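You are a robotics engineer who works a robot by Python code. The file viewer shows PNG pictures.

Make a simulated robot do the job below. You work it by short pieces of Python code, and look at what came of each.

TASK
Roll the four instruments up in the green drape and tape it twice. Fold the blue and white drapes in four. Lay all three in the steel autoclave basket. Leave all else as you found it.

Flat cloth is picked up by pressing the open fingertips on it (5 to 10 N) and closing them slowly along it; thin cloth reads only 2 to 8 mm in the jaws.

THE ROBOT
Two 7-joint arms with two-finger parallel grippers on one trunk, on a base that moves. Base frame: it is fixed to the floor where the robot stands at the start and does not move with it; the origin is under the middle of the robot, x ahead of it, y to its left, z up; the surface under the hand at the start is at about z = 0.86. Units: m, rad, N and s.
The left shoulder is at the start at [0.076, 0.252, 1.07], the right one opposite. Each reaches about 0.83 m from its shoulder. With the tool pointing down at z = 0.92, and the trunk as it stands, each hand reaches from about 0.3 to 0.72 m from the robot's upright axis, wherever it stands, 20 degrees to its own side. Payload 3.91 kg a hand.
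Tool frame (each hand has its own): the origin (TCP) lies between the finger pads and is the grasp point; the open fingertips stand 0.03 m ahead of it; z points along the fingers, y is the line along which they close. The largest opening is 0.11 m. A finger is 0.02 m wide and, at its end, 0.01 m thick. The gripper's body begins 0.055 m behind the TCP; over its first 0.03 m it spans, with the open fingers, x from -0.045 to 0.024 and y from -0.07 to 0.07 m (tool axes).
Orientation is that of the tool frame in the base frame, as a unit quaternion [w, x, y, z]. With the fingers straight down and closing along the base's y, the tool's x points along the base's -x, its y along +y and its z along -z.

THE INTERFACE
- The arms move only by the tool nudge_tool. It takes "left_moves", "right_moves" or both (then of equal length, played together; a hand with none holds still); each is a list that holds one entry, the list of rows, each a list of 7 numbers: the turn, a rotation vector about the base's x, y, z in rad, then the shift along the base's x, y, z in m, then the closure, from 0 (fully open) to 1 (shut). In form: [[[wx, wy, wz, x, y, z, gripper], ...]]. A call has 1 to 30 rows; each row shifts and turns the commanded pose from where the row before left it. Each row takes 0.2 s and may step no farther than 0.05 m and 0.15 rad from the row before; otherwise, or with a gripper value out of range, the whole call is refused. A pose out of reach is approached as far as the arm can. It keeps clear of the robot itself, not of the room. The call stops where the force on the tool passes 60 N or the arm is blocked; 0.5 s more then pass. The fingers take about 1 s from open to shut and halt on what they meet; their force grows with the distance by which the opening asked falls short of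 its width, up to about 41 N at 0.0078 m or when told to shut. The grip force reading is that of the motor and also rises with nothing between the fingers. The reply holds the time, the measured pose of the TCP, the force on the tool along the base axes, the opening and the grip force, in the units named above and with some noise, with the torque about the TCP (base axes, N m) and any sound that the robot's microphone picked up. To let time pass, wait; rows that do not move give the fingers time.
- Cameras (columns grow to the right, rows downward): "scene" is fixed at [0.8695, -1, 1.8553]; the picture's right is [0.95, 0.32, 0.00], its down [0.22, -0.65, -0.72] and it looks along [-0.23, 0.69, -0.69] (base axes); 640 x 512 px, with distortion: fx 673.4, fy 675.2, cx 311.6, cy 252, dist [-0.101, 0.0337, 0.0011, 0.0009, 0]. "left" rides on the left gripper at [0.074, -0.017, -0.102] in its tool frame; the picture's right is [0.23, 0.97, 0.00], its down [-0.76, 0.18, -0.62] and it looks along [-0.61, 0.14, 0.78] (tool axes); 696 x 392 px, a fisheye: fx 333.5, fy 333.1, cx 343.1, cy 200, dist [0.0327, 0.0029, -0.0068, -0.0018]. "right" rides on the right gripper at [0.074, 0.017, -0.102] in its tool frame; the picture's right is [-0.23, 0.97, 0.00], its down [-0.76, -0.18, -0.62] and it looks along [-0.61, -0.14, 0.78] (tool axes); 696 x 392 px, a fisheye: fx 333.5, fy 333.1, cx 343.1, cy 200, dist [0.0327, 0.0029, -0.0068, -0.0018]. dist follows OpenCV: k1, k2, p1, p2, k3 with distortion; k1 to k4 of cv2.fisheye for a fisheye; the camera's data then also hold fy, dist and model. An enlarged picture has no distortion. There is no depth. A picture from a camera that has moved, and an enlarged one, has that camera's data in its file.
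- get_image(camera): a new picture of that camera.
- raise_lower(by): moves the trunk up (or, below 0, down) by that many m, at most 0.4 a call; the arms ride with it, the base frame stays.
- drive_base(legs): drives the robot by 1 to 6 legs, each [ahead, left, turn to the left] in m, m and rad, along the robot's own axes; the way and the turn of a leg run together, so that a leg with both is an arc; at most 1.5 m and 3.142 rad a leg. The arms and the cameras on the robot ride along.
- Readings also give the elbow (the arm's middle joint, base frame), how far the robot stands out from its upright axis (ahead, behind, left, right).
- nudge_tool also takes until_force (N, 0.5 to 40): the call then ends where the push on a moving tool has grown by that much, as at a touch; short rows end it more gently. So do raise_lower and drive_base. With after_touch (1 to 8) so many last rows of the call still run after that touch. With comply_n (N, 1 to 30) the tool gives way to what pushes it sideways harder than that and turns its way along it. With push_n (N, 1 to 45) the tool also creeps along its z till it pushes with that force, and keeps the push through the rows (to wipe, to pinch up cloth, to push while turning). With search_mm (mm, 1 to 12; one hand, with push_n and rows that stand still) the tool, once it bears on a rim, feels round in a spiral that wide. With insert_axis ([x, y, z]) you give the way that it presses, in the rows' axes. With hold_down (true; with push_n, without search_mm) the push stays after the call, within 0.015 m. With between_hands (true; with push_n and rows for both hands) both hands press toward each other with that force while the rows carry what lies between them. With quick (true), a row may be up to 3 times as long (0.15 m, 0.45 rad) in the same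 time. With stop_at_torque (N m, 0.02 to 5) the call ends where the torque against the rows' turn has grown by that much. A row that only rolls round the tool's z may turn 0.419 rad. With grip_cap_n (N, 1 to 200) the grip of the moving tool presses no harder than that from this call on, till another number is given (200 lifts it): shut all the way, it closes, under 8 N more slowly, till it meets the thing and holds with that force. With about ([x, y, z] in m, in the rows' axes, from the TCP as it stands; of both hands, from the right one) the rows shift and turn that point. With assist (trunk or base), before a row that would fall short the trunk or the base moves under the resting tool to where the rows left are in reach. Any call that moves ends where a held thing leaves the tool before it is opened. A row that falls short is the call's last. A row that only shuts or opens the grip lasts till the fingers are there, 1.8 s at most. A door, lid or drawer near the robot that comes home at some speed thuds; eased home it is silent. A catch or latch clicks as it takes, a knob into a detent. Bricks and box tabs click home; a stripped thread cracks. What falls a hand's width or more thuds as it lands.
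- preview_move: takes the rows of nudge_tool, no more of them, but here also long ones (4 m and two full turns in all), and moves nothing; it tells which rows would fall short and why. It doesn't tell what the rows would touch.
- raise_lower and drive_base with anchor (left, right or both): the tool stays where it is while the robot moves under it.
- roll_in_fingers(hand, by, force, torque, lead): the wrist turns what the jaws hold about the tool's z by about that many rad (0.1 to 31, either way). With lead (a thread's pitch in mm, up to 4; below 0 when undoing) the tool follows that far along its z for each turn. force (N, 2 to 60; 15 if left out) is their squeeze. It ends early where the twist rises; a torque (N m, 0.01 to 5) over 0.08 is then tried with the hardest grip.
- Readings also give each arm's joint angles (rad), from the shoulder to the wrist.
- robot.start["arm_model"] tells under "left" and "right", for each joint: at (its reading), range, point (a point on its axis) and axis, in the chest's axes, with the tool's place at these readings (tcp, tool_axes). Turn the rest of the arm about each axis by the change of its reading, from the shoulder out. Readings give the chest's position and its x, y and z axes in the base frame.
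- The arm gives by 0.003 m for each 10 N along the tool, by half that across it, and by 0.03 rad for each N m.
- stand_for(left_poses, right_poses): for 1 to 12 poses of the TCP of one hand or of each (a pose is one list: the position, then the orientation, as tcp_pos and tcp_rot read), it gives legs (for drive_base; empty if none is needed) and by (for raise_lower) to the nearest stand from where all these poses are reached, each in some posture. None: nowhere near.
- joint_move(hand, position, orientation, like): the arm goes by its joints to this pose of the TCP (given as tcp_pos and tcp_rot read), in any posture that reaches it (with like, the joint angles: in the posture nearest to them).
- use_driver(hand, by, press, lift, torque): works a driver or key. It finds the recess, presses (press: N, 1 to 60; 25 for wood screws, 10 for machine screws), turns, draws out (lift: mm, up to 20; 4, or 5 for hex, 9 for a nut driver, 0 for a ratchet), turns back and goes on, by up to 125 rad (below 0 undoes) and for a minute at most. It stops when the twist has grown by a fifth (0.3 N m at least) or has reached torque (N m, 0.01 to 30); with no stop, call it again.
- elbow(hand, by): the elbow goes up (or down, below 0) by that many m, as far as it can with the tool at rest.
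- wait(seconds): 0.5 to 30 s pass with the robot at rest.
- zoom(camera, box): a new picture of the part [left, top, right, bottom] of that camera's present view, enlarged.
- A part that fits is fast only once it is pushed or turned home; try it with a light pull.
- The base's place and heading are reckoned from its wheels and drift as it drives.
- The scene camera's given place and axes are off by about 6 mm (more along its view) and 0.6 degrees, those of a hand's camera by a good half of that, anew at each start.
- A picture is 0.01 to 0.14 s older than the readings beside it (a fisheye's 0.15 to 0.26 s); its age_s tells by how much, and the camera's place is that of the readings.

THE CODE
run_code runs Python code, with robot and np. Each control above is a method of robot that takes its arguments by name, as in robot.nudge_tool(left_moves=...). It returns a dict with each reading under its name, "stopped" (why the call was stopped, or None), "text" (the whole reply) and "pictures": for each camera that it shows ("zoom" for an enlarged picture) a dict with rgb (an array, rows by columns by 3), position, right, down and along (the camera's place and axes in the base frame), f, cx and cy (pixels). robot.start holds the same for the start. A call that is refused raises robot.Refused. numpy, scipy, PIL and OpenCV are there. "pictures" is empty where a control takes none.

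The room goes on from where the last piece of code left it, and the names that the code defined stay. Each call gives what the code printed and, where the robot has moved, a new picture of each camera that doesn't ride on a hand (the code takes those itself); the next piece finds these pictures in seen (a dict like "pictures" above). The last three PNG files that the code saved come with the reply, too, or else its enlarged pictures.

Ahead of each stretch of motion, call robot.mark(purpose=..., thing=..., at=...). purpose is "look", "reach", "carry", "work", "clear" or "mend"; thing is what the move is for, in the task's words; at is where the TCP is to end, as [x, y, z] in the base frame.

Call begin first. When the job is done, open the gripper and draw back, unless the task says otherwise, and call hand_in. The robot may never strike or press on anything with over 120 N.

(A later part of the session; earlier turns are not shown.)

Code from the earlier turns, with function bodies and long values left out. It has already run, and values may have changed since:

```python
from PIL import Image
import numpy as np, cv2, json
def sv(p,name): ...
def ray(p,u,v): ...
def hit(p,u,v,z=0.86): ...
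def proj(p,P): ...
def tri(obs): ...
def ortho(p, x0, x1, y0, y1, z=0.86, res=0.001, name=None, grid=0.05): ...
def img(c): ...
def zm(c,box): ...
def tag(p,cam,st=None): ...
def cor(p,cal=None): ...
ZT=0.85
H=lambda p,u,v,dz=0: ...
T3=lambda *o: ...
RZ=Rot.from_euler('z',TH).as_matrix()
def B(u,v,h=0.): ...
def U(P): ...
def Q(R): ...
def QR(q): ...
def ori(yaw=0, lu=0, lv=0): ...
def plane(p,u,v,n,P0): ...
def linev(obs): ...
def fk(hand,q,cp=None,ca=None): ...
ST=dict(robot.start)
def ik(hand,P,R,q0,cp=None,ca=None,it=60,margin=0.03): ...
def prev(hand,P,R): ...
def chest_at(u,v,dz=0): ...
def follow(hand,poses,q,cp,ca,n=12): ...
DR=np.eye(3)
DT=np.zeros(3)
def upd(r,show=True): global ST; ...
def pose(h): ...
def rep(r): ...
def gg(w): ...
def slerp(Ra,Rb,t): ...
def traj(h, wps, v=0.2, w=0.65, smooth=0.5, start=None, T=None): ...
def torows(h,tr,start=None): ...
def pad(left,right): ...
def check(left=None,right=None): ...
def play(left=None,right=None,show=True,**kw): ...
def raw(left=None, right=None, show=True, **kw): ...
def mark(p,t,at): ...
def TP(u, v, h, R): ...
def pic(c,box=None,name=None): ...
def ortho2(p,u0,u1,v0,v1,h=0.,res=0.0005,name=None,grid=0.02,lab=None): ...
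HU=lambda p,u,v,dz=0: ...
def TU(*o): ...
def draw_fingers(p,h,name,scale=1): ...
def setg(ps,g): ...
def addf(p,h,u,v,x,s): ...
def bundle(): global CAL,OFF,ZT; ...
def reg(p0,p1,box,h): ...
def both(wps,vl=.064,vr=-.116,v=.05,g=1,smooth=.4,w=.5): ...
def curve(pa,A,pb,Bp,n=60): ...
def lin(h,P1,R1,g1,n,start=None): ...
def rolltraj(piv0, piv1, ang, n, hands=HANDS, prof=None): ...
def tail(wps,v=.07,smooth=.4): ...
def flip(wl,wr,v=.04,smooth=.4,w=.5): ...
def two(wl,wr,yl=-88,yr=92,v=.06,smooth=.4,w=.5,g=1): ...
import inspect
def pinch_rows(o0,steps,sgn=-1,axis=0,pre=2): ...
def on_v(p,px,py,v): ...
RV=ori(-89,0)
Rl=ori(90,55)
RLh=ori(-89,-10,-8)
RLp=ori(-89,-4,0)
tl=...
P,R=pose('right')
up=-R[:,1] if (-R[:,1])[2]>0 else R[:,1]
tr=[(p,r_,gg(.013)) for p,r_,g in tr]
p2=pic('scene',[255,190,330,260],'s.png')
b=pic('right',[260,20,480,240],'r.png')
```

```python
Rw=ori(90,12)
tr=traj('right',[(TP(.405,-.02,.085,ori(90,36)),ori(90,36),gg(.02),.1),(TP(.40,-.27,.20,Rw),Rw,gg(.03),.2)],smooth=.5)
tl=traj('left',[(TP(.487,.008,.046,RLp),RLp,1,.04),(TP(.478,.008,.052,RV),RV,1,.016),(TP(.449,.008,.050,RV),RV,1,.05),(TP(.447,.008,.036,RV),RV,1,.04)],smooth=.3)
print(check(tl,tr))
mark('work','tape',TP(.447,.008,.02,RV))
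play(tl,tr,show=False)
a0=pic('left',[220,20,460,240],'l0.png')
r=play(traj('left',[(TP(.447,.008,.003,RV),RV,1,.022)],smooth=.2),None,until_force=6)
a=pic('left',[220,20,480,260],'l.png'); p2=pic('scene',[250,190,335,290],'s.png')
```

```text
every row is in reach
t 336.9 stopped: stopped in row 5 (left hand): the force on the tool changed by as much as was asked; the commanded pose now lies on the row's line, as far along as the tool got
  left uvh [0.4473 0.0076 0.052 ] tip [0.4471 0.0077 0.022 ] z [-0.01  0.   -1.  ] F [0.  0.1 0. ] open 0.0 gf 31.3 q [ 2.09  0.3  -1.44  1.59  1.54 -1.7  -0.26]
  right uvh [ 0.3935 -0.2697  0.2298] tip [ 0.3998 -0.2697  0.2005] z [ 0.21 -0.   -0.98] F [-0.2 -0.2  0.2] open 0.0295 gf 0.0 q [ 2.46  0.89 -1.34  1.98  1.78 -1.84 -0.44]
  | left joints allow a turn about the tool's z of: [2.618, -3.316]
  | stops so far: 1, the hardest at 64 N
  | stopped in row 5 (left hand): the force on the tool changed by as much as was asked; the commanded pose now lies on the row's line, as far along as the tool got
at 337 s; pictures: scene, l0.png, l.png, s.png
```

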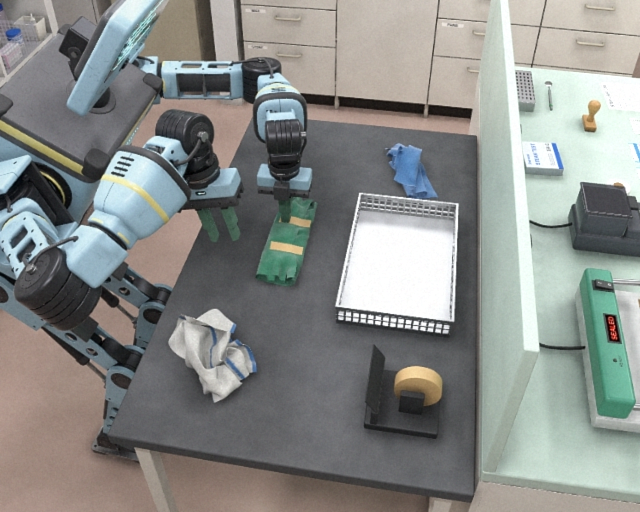

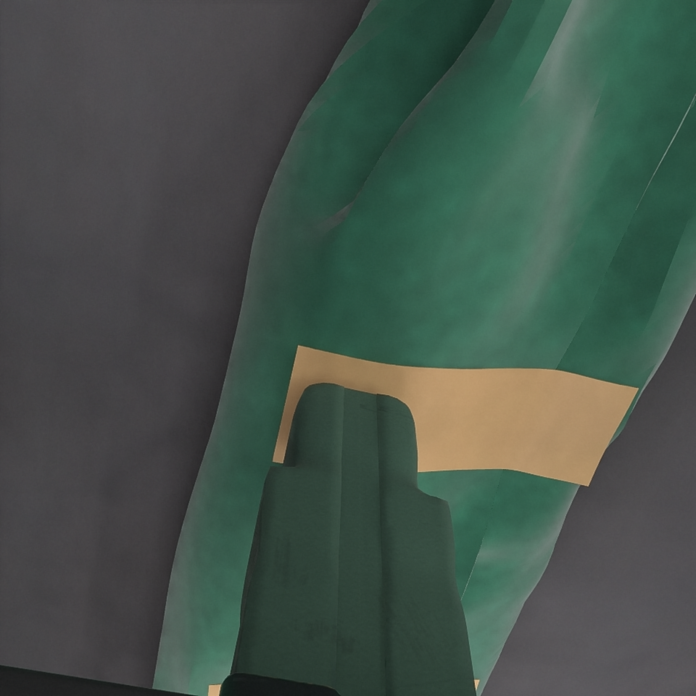

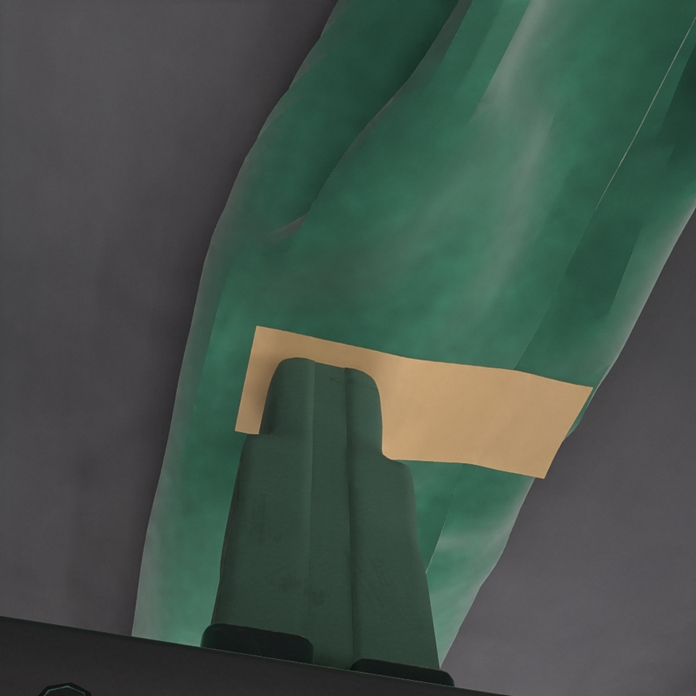

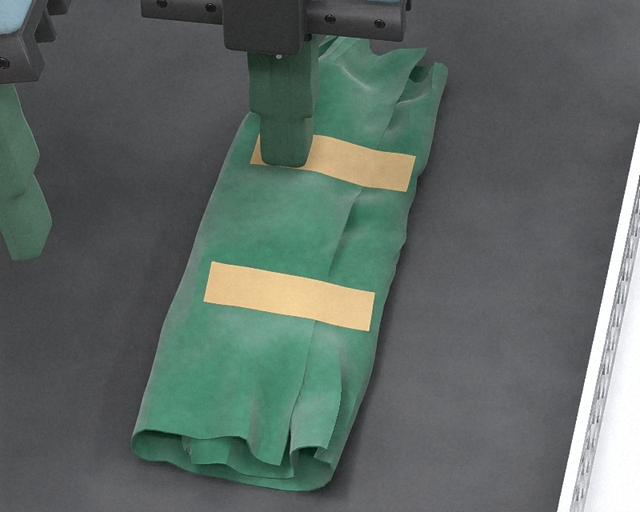

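```python
tl=traj('left',[(TP(.447,.008,.038,RV),RV,1,.06),(TP(.506,.008,.038,RV),RV,1,.09),(TP(.506,.008,.022,RV),RV,1,.04)],smooth=.3)
mark('work','tape',TP(.504,.008,.006,RV))
play(tl,None,show=False)
r=play(traj('left',[(TP(.506,.008,.011,RV),RV,1,.02),(TP(.504,.008,.006,RV),RV,1,.015)],smooth=.2),None,until_force=5)
tl=traj('left',[(TP(.511,.008,.022,RV),RV,1,.05),(TP(.505,.03,.11,RV),RV,gg(.03),.12)],smooth=.4)
mark('clear','tape',tl[-1][0])
r=play(tl,None)
a=pic('left',[200,0,480,270],'l.png'); pw=pic('scene',[155,295,270,410],'w.png'); pb=pic('scene',[375,133,450,205],'b.png')
```

```text
t 340.4 stopped: stopped in row 4 (left hand): the force on the tool changed by as much as was asked; the commanded pose now lies on the row's line, as far along as the tool got
  left uvh [0.5059 0.0076 0.0455] tip [0.5059 0.0077 0.0155] z [ 0.  0. -1.] F [0.  0.1 0.4] open 0.0 gf 31.7 q [ 2.08  0.22 -1.44  1.32  1.49 -1.68 -0.46]
  right uvh [ 0.3936 -0.2697  0.2298] tip [ 0.3999 -0.2697  0.2005] z [ 0.21 -0.   -0.98] F [-0.2 -0.5  0.2] open 0.0295 gf 0.1 q [ 2.46  0.89 -1.34  1.98  1.78 -1.84 -0.44]
  | left joints allow a turn about the tool's z of: [2.443, -3.491]
  | stops so far: 1, the hardest at 64 N
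  | stopped in row 4 (left hand): the force on the tool changed by as much as was asked; the commanded pose now lies on the row's line, as far along as the tool got
t 342.3 stopped: None
  left uvh [0.5057 0.031  0.1396] tip [0.5057 0.031  0.1096] z [ 0. -0. -1.] F [ 0.1  0.4 -0.5] open 0.0284 gf 0.1 q [ 2.24  0.26 -1.39  1.31  1.62 -1.8  -0.49]
  right uvh [ 0.3939 -0.2699  0.2294] tip [ 0.4002 -0.2699  0.2001] z [ 0.21 -0.   -0.98] F [-0.2 -0.3  0.4] open 0.0295 gf 0.0 q [ 2.46  0.89 -1.34  1.98  1.78 -1.84 -0.44]
  | left joints allow a turn about the tool's z of: [2.443, -3.491]
  | stops so far: 1, the hardest at 64 N
at 342 s; pictures: scene, l.png, w.png, b.png
```

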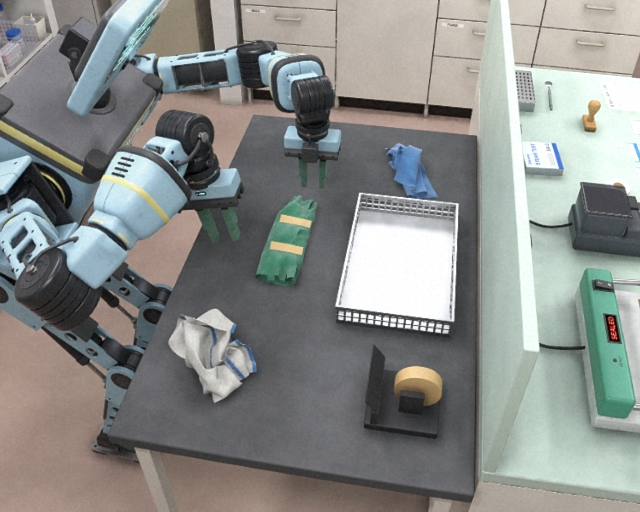

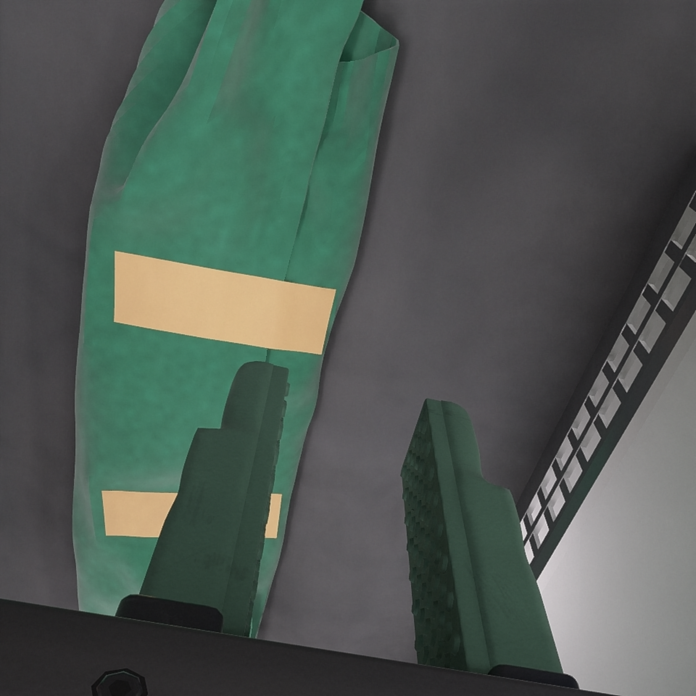

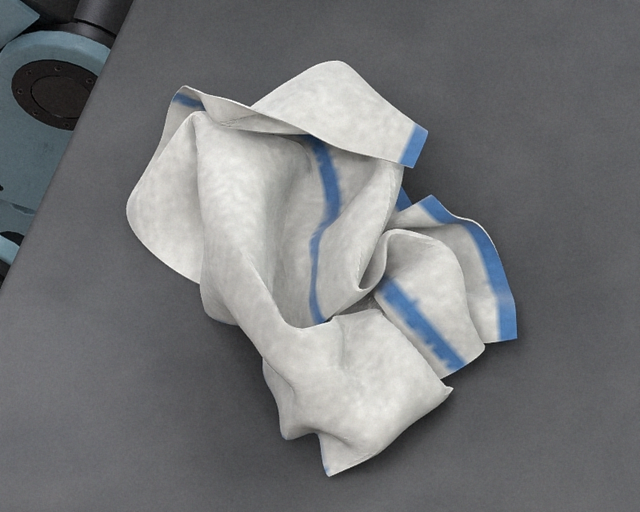

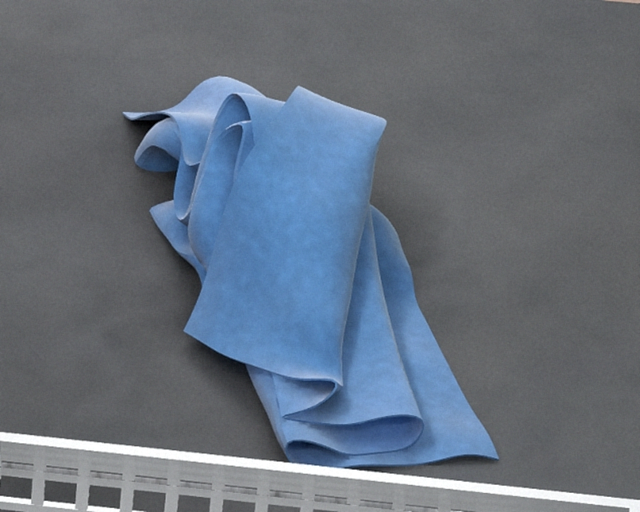

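```python
pl=pic('left',None,'l.png'); pr=pic('right',None,'r.png'); pf=pic('scene',[0,330,230,512],'f.png')
print(ST['stands out'],ST['robot x, y, heading'],ST['chest position'],ST['trunk travel left (down, up)'])
for nm,p,hh in(('A',(413,167),.03),('Afold',(428,130),.03),('B',(517,338),.008),('C',(328,476),.005),('D',(452,390),.02)): print(nm,HU(pw,*p,hh))
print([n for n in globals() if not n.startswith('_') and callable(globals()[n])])
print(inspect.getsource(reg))
```

```text
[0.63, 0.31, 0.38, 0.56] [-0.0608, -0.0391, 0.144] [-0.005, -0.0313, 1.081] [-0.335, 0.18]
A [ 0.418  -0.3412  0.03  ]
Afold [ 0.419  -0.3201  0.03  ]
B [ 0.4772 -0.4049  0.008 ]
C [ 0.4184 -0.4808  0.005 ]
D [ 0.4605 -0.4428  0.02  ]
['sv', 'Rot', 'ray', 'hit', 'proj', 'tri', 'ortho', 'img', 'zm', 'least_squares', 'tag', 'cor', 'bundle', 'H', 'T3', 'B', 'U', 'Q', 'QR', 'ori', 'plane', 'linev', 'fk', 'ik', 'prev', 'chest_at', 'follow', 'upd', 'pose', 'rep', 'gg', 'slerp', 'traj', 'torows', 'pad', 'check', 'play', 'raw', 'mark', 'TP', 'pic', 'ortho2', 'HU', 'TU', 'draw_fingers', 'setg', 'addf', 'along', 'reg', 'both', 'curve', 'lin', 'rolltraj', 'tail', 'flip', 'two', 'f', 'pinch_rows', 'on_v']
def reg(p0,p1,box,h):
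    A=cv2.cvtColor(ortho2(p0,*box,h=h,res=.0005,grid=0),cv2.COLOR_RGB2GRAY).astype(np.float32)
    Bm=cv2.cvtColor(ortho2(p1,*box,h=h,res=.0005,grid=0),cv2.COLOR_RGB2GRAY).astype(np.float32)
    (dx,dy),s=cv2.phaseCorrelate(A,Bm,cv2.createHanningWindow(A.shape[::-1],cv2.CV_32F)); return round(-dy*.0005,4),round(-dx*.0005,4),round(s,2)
at 342 s; pictures: l.png, r.png, f.png
```

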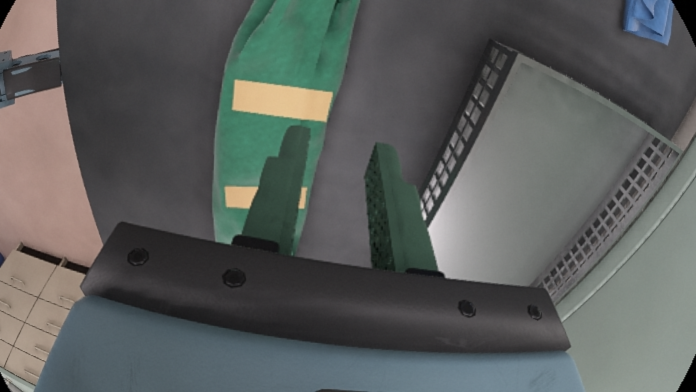

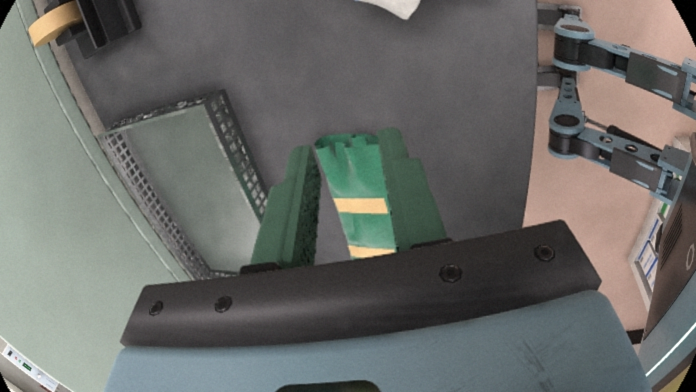

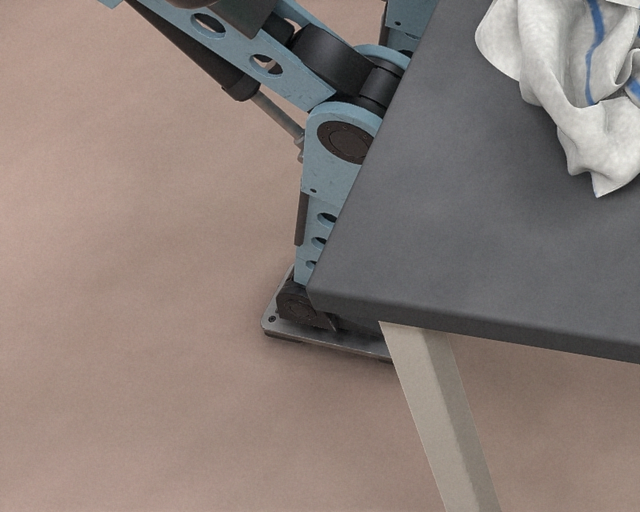

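```python
def base_uv():
    x,y,hd=ST['robot x, y, heading']; p=U(DR@np.array([x,y,ZT])+DT); return p[0],p[1],np.degrees(hd)-8.3
mark('reach','white drape',B(.52,-.32,.14))
pr0=pic('right',None)
r=upd(robot.drive_base(legs=[[.017,-.35,0]]))
print(base_uv())
pl=pic('left',None,'l.png'); pr=pic('right',None,'r.png'); pw=pic('scene',[155,295,270,410],'w.png')
```

```text
t 345.9 stopped: None
  left uvh [ 0.522  -0.3206  0.1397] tip [ 0.522  -0.3207  0.1097] z [ 0. -0. -1.] F [ 0.3 -0.  -0.8] open 0.0284 gf 0.1 q [ 2.24  0.26 -1.39  1.3   1.62 -1.8  -0.49]
  right uvh [ 0.4089 -0.6201  0.2295] tip [ 0.4152 -0.6201  0.2002] z [ 0.21 -0.   -0.98] F [-0.2 -0.5  0. ] open 0.0295 gf 0.0 q [ 2.46  0.89 -1.34  1.98  1.78 -1.84 -0.44]
  | stops so far: 1, the hardest at 64 N
(np.float64(-0.05408655841638988), np.float64(-0.3790626520757096), np.float64(0.007888029396935892))
at 346 s; pictures: scene, l.png, r.png, w.png
```

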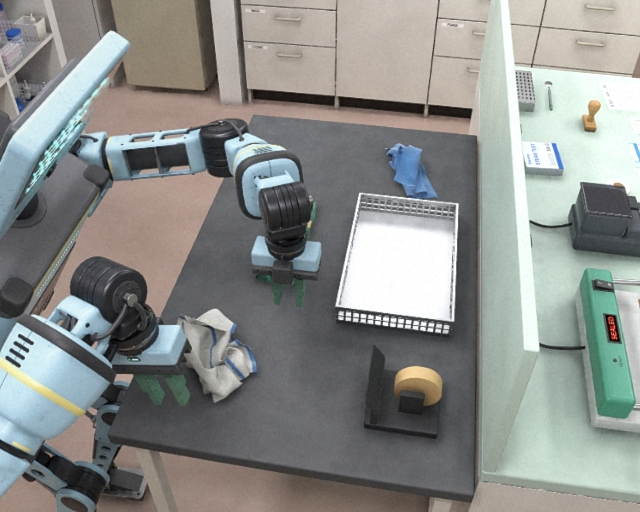

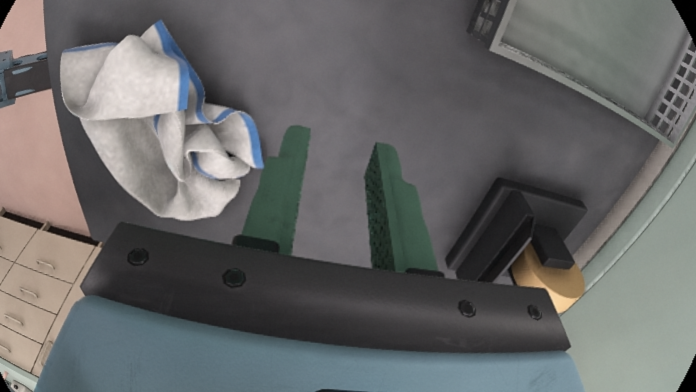

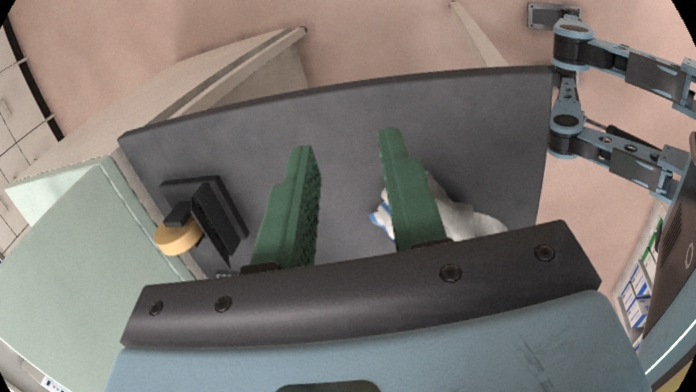

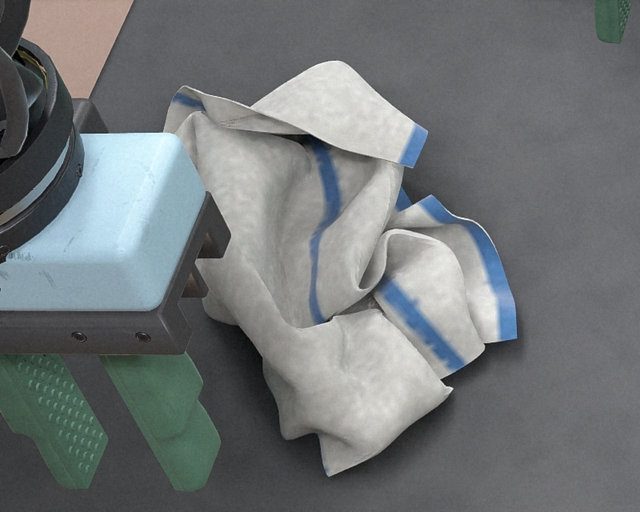

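```python
a=pic('left',[50,5,280,235],'l.png'); a2=pic('left',[130,10,275,185],'l2.png'); pw2=pic('scene',[205,310,265,385],'w.png')
```

```text
at 346 s; pictures: l.png, l2.png, w.png
```

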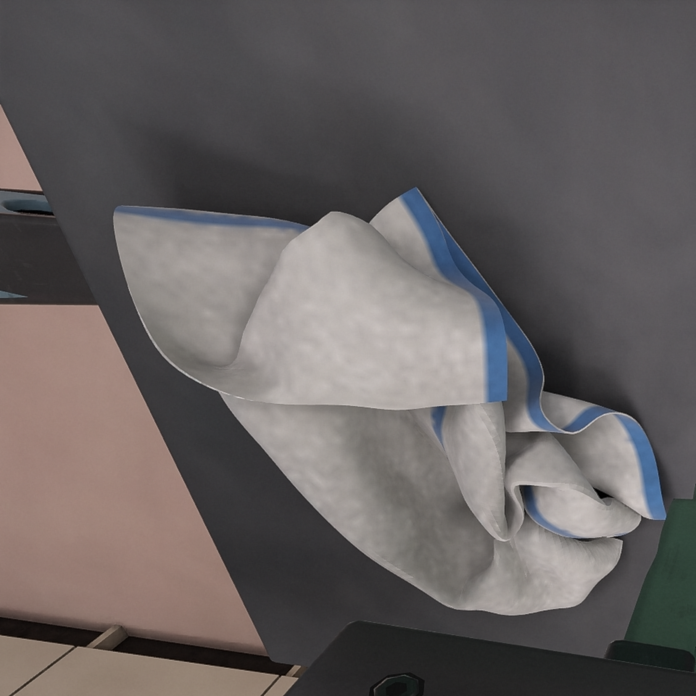

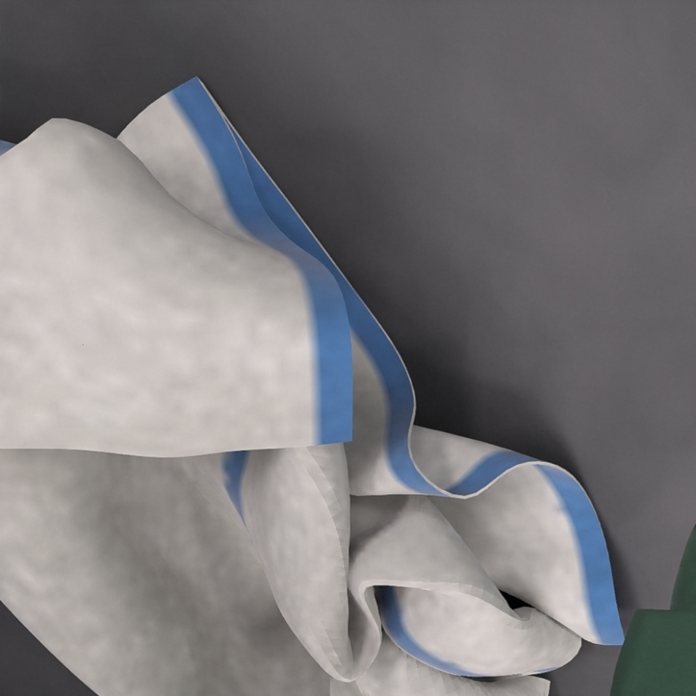

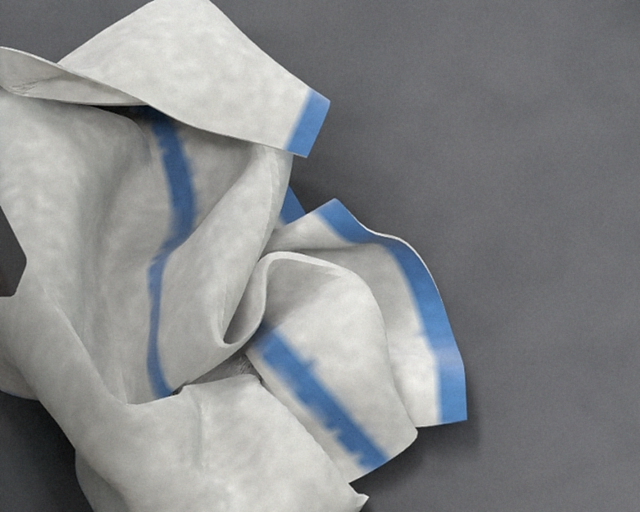

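```python
print('A',TU((pw2,307,157),(a2,352,441)),'A inner blue',TU((pw2,286,151),(a2,317,444)))
print('B',TU((pw2,467,420),(a2,622,645)),'B inner',TU((pw2,441,423),(a2,592,642)))
print('plain edge from A'); curve(a,[(450,405),(400,409),(350,408),(300,405),(250,402)],pw2,[(307,157),(250,142),(190,125),(150,106),(100,84),(60,66),(0,47)])
print('blue edge from B'); curve(a2,[(610,560),(595,505),(560,465),(520,468),(460,497)],pw2,[(467,420),(465,370),(450,325),(430,270),(400,238),(370,230),(337,198)])
print('tip fold',HU(a2,197,77,.004))
ps=pic('scene',None)
print('drift',reg(ps,pl,(.66,.84,-.50,-.34),.01),reg(ps,pl,(.57,.80,-.30,-.16),.05))
pdz=pic('scene',[335,300,455,445],'d.png'); al=pic('left',[440,0,690,300],'l.png')
```

```text
A (array([ 0.4213, -0.3497,  0.0402]), array([0., 0.])) A inner blue (array([ 0.4157, -0.3507,  0.0428]), array([0.0003, 0.0003]))
B (array([ 0.4769, -0.4072,  0.0108]), array([0.0011, 0.0011])) B inner (array([ 0.4694, -0.4087,  0.01  ]), array([0.0017, 0.0017]))
plain edge from A
(450, 405) [245. 141.] [ 0.4054 -0.3525  0.0471] err 0.0001
(400, 409) [195. 126.] [ 0.3922 -0.3546  0.0531] err 0.0002
(350, 408) [150. 106.] [ 0.3804 -0.3545  0.0592] err 0.0002
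(300, 405) [108.  87.] [ 0.3691 -0.3542  0.0643] err 0.0002
(250, 402) [68. 69.] [ 0.3584 -0.3538  0.0691] err 0.0002
blue edge from B
(610, 560) [460. 354.] [ 0.4701 -0.384   0.0078] err 0.0000
(595, 505) [451. 328.] [ 0.4643 -0.3721  0.0026] err 0.0001
(560, 465) [432. 276.] [ 0.4565 -0.3602  0.0089] err 0.0001
(520, 468) [406. 245.] [ 0.4496 -0.3583  0.0188] err 0.0000
(460, 497) [365. 225.] [ 0.4399 -0.3625  0.0304] err 0.0002
tip fold [ 0.3817 -0.2983  0.004 ]
drift (0.0067, -0.0142, 0.05) (-1.1549, 1.0791, 0.0)
at 346 s; pictures: d.png, l.png
```

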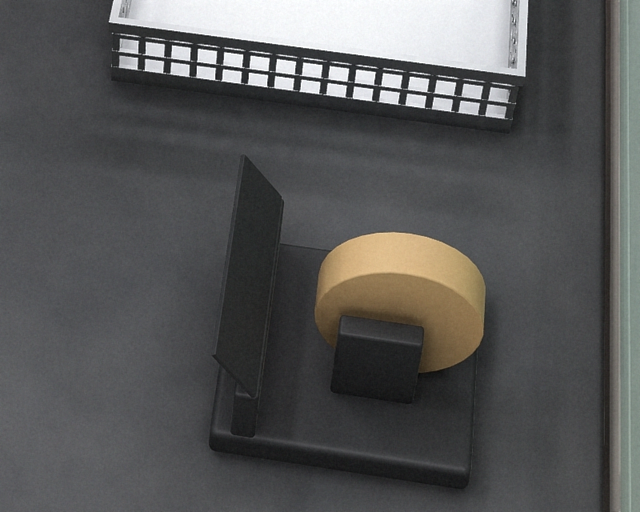

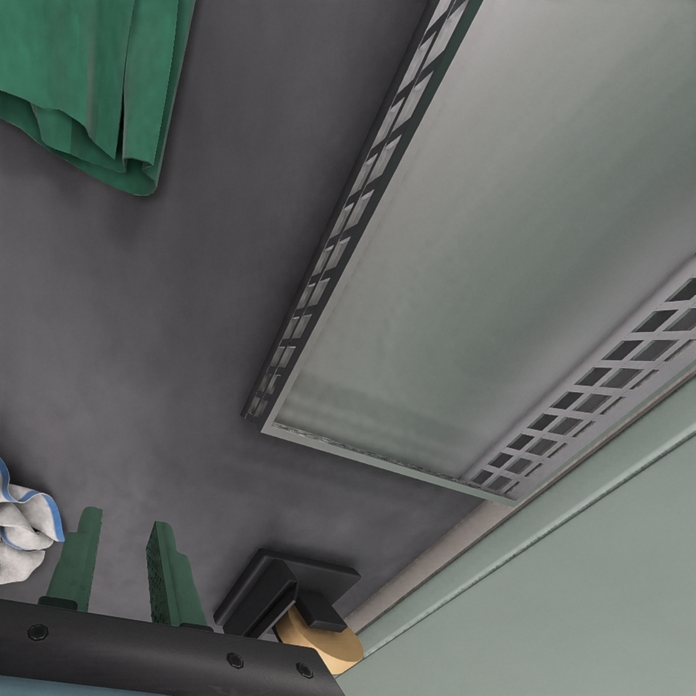

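```python
print('near top',HU(pdz,109,20,.05),HU(al,262,432,.05),TU((pdz,109,20),(al,262,432)))
print('near bottom',HU(pdz,111,78,0),HU(al,243,417,0))
print('far top',HU(pdz,526,76,.05),HU(al,517,505,.05))
print('plate top L',TU((pdz,243,156),(al,297,578)))
print('B',HU(pw2,467,420,.008),HU(a2,622,645,.008))
```

```text
near top [ 0.5992 -0.2598  0.05  ] [ 0.5982 -0.2633  0.05  ] (array([ 0.5984, -0.2626,  0.052 ]), array([0.0013, 0.0013]))
near bottom [ 0.6005 -0.2577  0.    ] [ 0.602  -0.2619  0.    ]
far top [ 0.8231 -0.2629  0.05  ] [ 0.8145 -0.2623  0.05  ]
plate top L (array([ 0.6815, -0.3564,  0.0673]), array([0.0007, 0.0007]))
B [ 0.4773 -0.4053  0.008 ] [ 0.4754 -0.4095  0.008 ]
at 346 s; pictures: none, as the robot has not moved
```

```python
DT=RZ@np.array([0,.003,0])
RB=ori(58.5,0)
tr=traj('right',[(TP(.46,-.45,.13,RB),RB,gg(.026)),(TP(.4725,-.400,.075,RB),RB,gg(.026),.12),(TP(.4725,-.400,.05,RB),RB,gg(.026),.06)],v=.2)
tl=traj('left',[(TP(.46,-.23,.14,RV),RV,gg(.03))],v=.15)
print(check(tl,tr))
mark('reach','white drape',TP(.4725,-.400,.002,RB))
r=play(tl,tr)
b=pic('right',[230,0,470,240],'r.png'); pl=pic('left',None,'l.png'); pw=pic('scene',[185,300,275,400],'w.png')
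```

```text
every row is in reach
t 349.0 stopped: None
  left uvh [ 0.4596 -0.2308  0.1702] tip [ 0.4596 -0.2309  0.1402] z [ 0. -0. -1.] F [ 0.3  0.1 -0.6] open 0.0284 gf 0.1 q [ 2.36  0.58 -1.44  1.69  1.8  -1.79 -0.4 ]
  right uvh [ 0.4724 -0.4007  0.0801] tip [ 0.4723 -0.4008  0.0501] z [-0. -0. -1.] F [-0.3 -0.5  0.3] open 0.0264 gf 0.1 q [ 2.29  0.25 -1.62  1.51  1.73 -1.58  0.23]
  | left joints allow a turn about the tool's z of: [2.618, -3.491]
  | right joints allow a turn about the tool's z of: [2.793, -3.142]
  | stops so far: 1, the hardest at 64 N
at 349 s; pictures: scene, r.png, l.png, w.png
```

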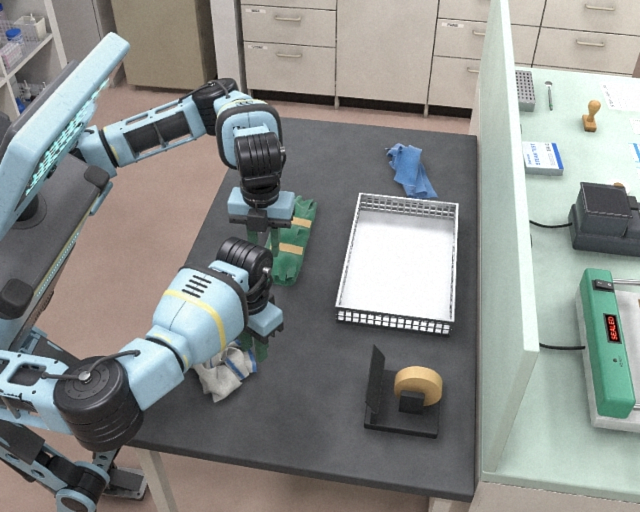

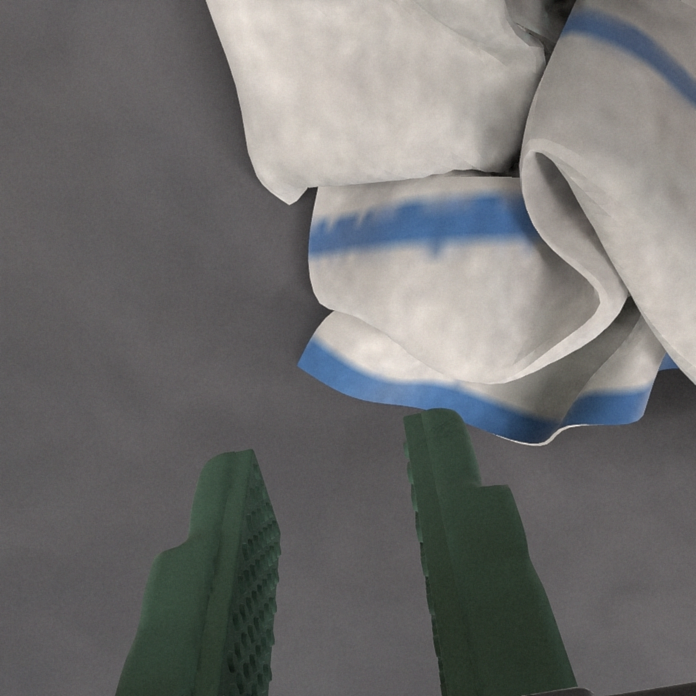

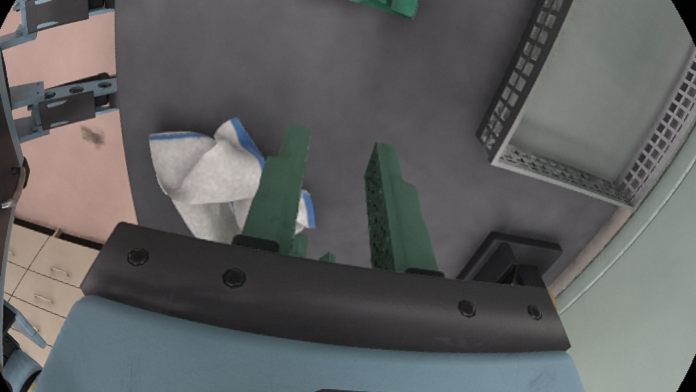

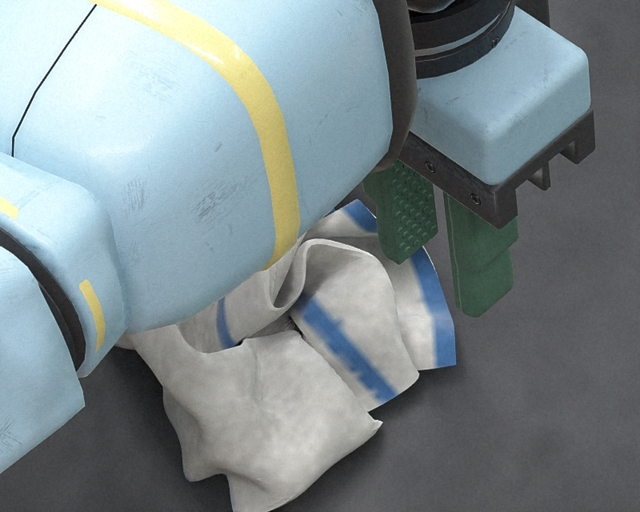

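```python
al=pic('left',[270,170,350,250],'l.png')
print('B',TU((pw,456,365),(b,297,366)),TU((pw2,467,420),(b,297,366)))
print('fold end',TU((pw,419,374),(b,322,304)))
curve(b,[(365,325),(410,350),(450,372),(495,382)],pw,[(419,374),(403,340),(396,310),(388,275),(370,253),(340,244),(310,240)])
def foot(p,R,c,op,name,h=None):
    # outline of both fingertips' end faces for tips' middle c=(u,v,h)
    im=np.ascontiguousarray(np.asarray(p['rgb']).astype(np.uint8)).copy(); q=cor(p); C=B(*c)
    for s in(1,-1):
        W=np.array([C+R[:,0]*x+R[:,1]*s*(op/2+y) for x,y in((-.01,0),(.01,0),(.01,.01),(-.01,.01))])
        cv2.polylines(im,[np.round(proj(q,W)).astype(np.int32)],True,(255,0,0),1)
    Image.fromarray(im).save(name)
foot(b,RB,(.4725,-.400,.008),.026,'r.png')
```

```text
B (array([ 0.4769, -0.4089,  0.0103]), array([0.0019, 0.0019])) (array([ 0.4769, -0.4088,  0.0102]), array([0.0019, 0.0019]))
fold end (array([ 0.4641, -0.4141,  0.0089]), array([0.0023, 0.0023]))
(365, 325) [418. 372.] [ 0.4618 -0.4026 -0.0031] err 0.0000
(410, 350) [400. 329.] [ 0.455  -0.3966  0.0127] err 0.0000
(450, 372) [394. 303.] [ 0.4512 -0.3887  0.0173] err 0.0001
(450, 372) [324. 242.] [ 0.4386 -0.416   0.0825] err 0.0001
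(495, 382) [390. 285.] [ 0.4465 -0.3781  0.0132] err 0.0000
(495, 382) [337. 244.] [ 0.4382 -0.4026  0.0651] err 0.0000
at 349 s; pictures: l.png, r.png
```

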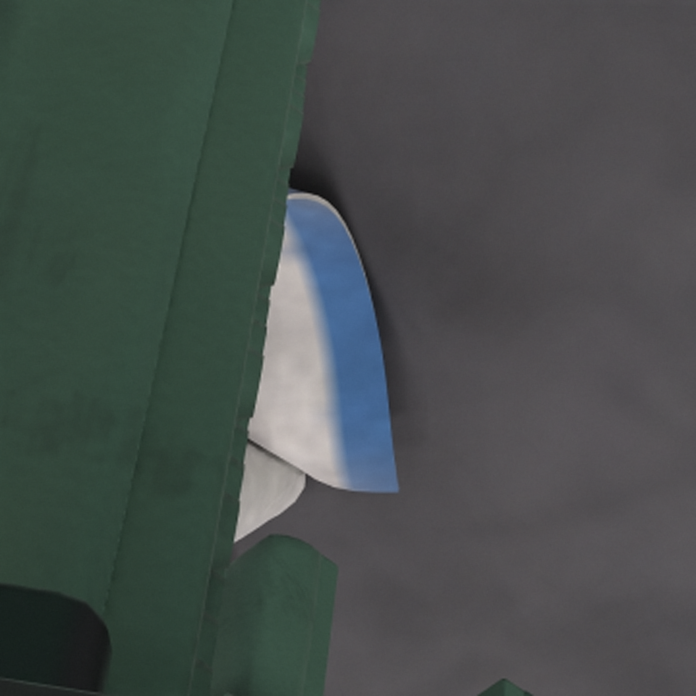

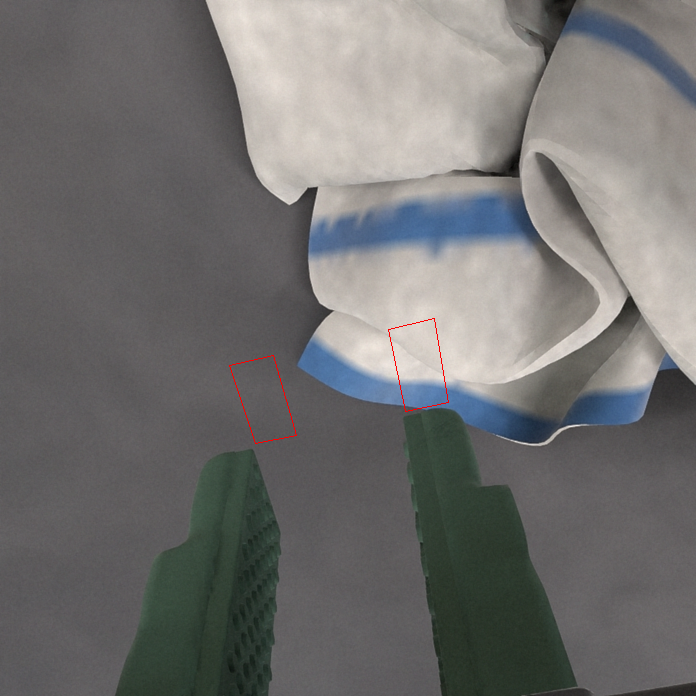

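```python
print(HU(b,297,366,.010),HU(al,398,492,.010),HU(pw,456,365,.010))
RB=ori(40,0); foot(b,RB,(.4745,-.4015,.008),.027,'r.png')
```

```text
[ 0.4757 -0.4104  0.01  ] [ 0.4746 -0.4043  0.01  ] [ 0.4777 -0.4067  0.01  ]
at 349 s; pictures: r.png
```

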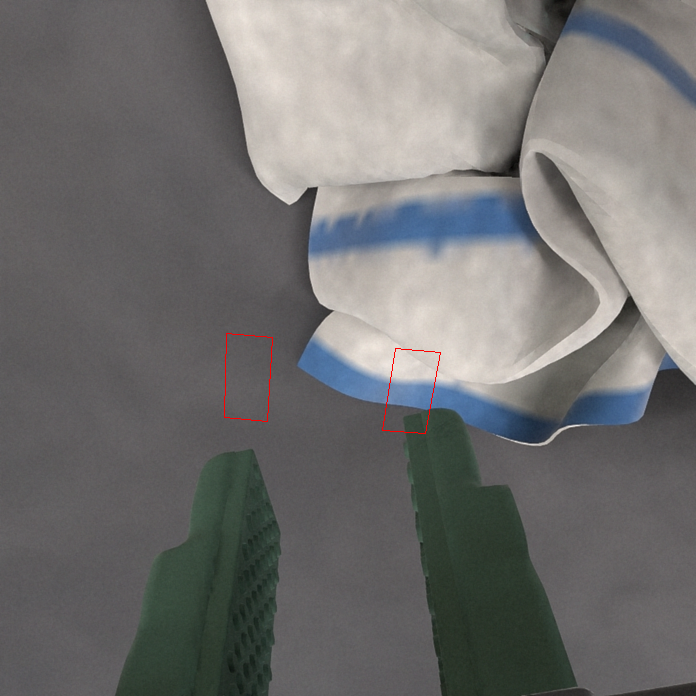

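```python
def prow(o0,d,n=4,oend=.013,pre=2):
    # rows for a pinch; d: unit vector (table axes) from the moving finger toward the one that stays
    d=np.array(d,float); d=d/np.linalg.norm(d); rows=[[0,0,0,0,0,0,gg(o0)] for _ in range(pre)]; o=o0
    for s in np.linspace(o0,oend,n+1)[1:]:
        rows.append([0,0,0,*(d*(o-s)/2),gg(s)]); o=s
    rows.append([0,0,0,*(d*(o-.003)/2),1.0]); rows+=[[0,0,0,0,0,0,1.0]]*2
    return rows
tr=traj('right',[(TP(.4737,-.4023,.025,RB),RB,gg(.027),.06),(TP(.4737,-.4023,.004,RB),RB,gg(.027),.035)],smooth=.3)
play(None,tr,show=False)
b0=pic('right',[260,60,440,220],'r0.png')
r=raw(right=prow(.027,(-.643,.766,0),n=3),push_n=6,grip_cap_n=30)
b=pic('right',[260,60,440,220],'r.png')
```

```text
t 352.7 stopped: None
  left uvh [ 0.4592 -0.2309  0.1703] tip [ 0.4593 -0.231   0.1403] z [ 0. -0. -1.] F [-0.1 -0.1 -0.8] open 0.0284 gf 0.0 q [ 2.36  0.58 -1.45  1.69  1.8  -1.79 -0.4 ]
  right uvh [ 0.4657 -0.3929  0.0314] tip [ 0.4658 -0.3927  0.0014] z [ 0.    0.01 -1.  ] F [ 0.2 -0.1  6.7] open 0.0 gf 10.0 q [ 2.22  0.24 -1.67  1.54  1.66 -1.49  0.59]
  | right joints allow a turn about the tool's z of: [2.443, -3.491]
  | stops so far: 1, the hardest at 64 N
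at 353 s; pictures: scene, r0.png, r.png
```

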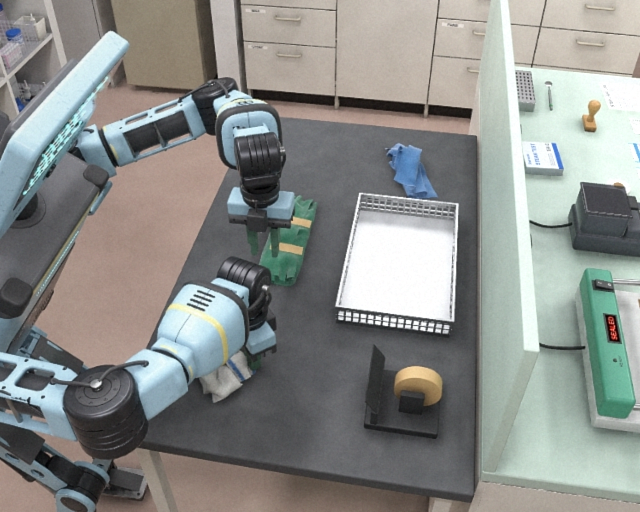

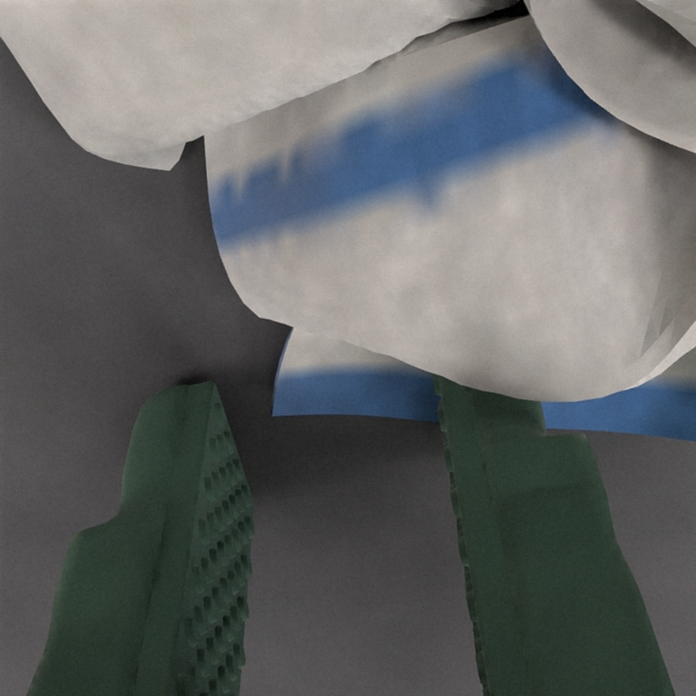

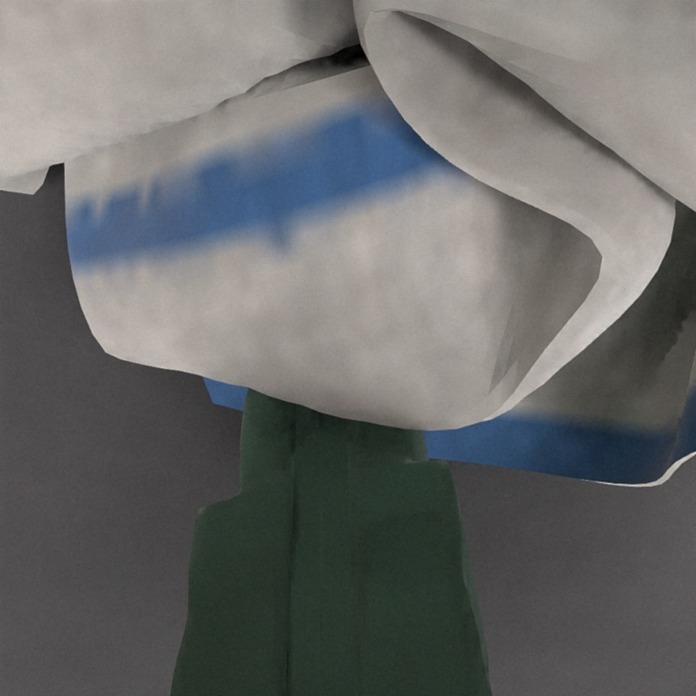

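```python
al=pic('left',[270,170,350,270],'l.png'); pw=pic('scene',[215,330,280,390],'w.png')
print('b0 corner at h',[HU(b0,273,416,hh) for hh in(.002,.006,.010)])
print('b corner at h',[HU(b,211,403,hh) for hh in(.002,.006,.010)])
print(TU((b0,273,416),(b,211,403)))
foot(b0,RB,(.4737,-.4023,.004),.027,'r0.png')
```

```text
b0 corner at h [array([ 0.4777, -0.4103,  0.002 ]), array([ 0.4755, -0.4112,  0.006 ]), array([ 0.4733, -0.4121,  0.01  ])]
b corner at h [array([ 0.4706, -0.4087,  0.002 ]), array([ 0.4684, -0.4094,  0.006 ]), array([ 0.4661, -0.4101,  0.01  ])]
(array([ 0.5054, -0.3984, -0.0541]), array([0.0028, 0.0028]))
at 353 s; pictures: l.png, w.png, r0.png
```

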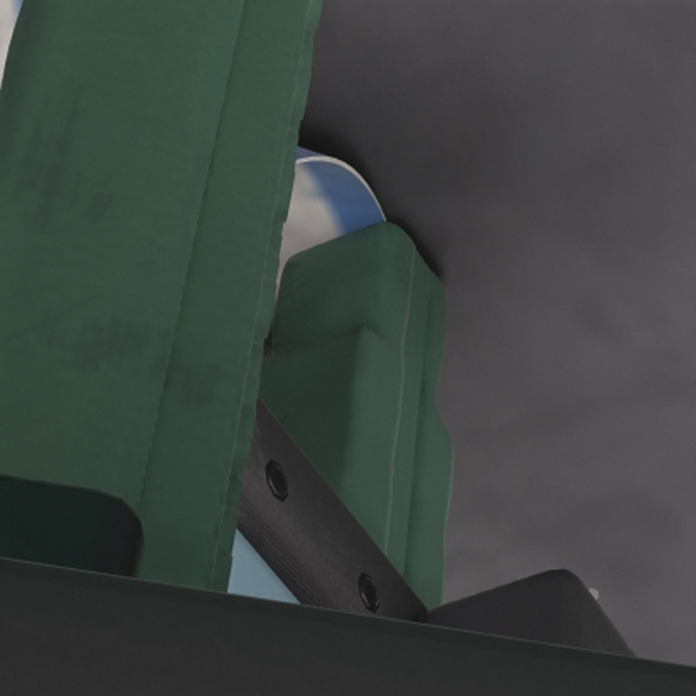

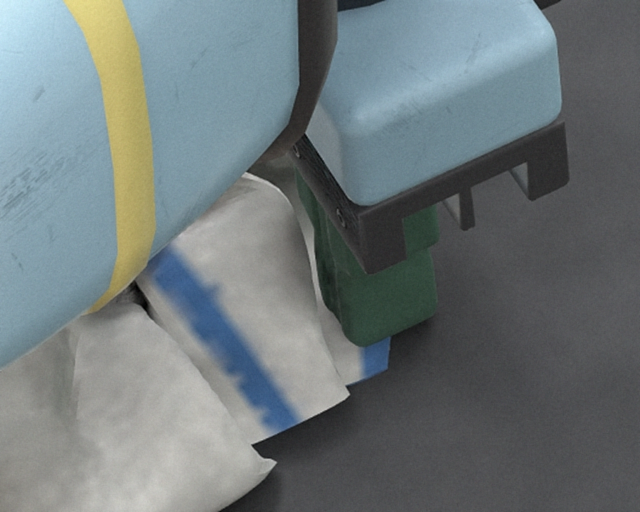

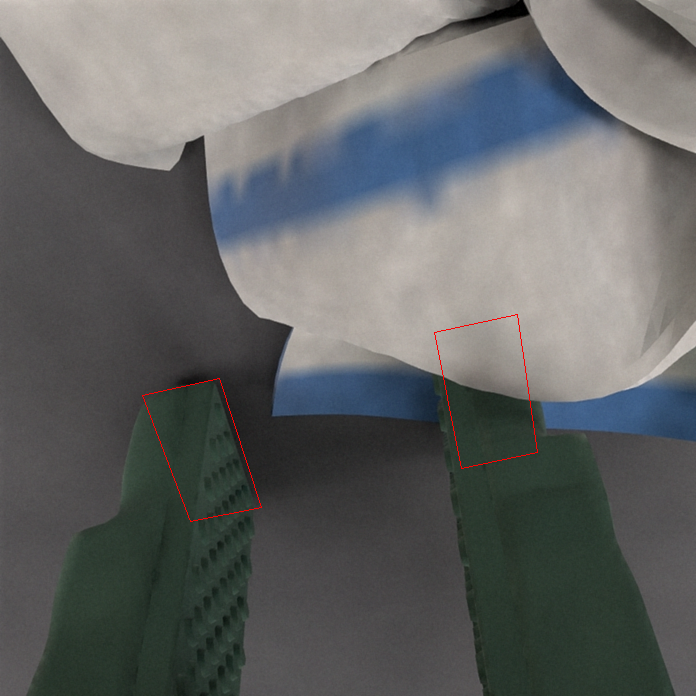

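```python
mark('mend','white drape',TP(.502,-.405,.002,RB))
r=raw(right=[[0,0,0,.006,-.002,0,1.0]]*6,push_n=5)
P,R=pose('right'); t=U(P+R[:,2]*.03)
tr=traj('right',[(TP(t[0],t[1],.02,RB),RB,1,.05),(TP(t[0]-.004,t[1],.04,ori(55,0)),ori(55,0),gg(.04),.04)],smooth=.3)
r=play(None,tr)
b=pic('right',[230,0,470,240],'r.png'); al=pic('left',[140,100,380,270],'l.png'); pw=pic('scene',[205,315,290,400],'w.png')
```

```text
t 354.4 stopped: None
  left uvh [ 0.4593 -0.2308  0.1703] tip [ 0.4593 -0.2309  0.1403] z [ 0. -0. -1.] F [-0.1 -0.1 -0.9] open 0.0284 gf 0.1 q [ 2.36  0.58 -1.45  1.69  1.8  -1.79 -0.4 ]
  right uvh [ 0.5013 -0.4045  0.031 ] tip [ 0.5013 -0.4044  0.001 ] z [ 0.  0. -1.] F [-1.2 -0.4  4.2] open 0.0 gf 9.4 q [ 2.2   0.22 -1.66  1.4   1.66 -1.51  0.46]
  | right joints allow a turn about the tool's z of: [2.793, -3.316]
  | stops so far: 1, the hardest at 64 N
t 356.0 stopped: None
  left uvh [ 0.4596 -0.2309  0.1702] tip [ 0.4596 -0.231   0.1402] z [ 0. -0. -1.] F [-0.1 -0.1 -0.8] open 0.0284 gf 0.0 q [ 2.36  0.58 -1.45  1.69  1.8  -1.79 -0.4 ]
  right uvh [ 0.4988 -0.4047  0.0679] tip [ 0.4988 -0.4047  0.0379] z [ 0.  0. -1.] F [-0.4 -0.4  0.1] open 0.04 gf 0.1 q [ 2.24  0.22 -1.61  1.4   1.69 -1.58  0.21]
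  | right joints allow a turn about the tool's z of: [2.793, -3.142]
  | stops so far: 1, the hardest at 64 N
at 356 s; pictures: scene, r.png, l.png, w.png
```

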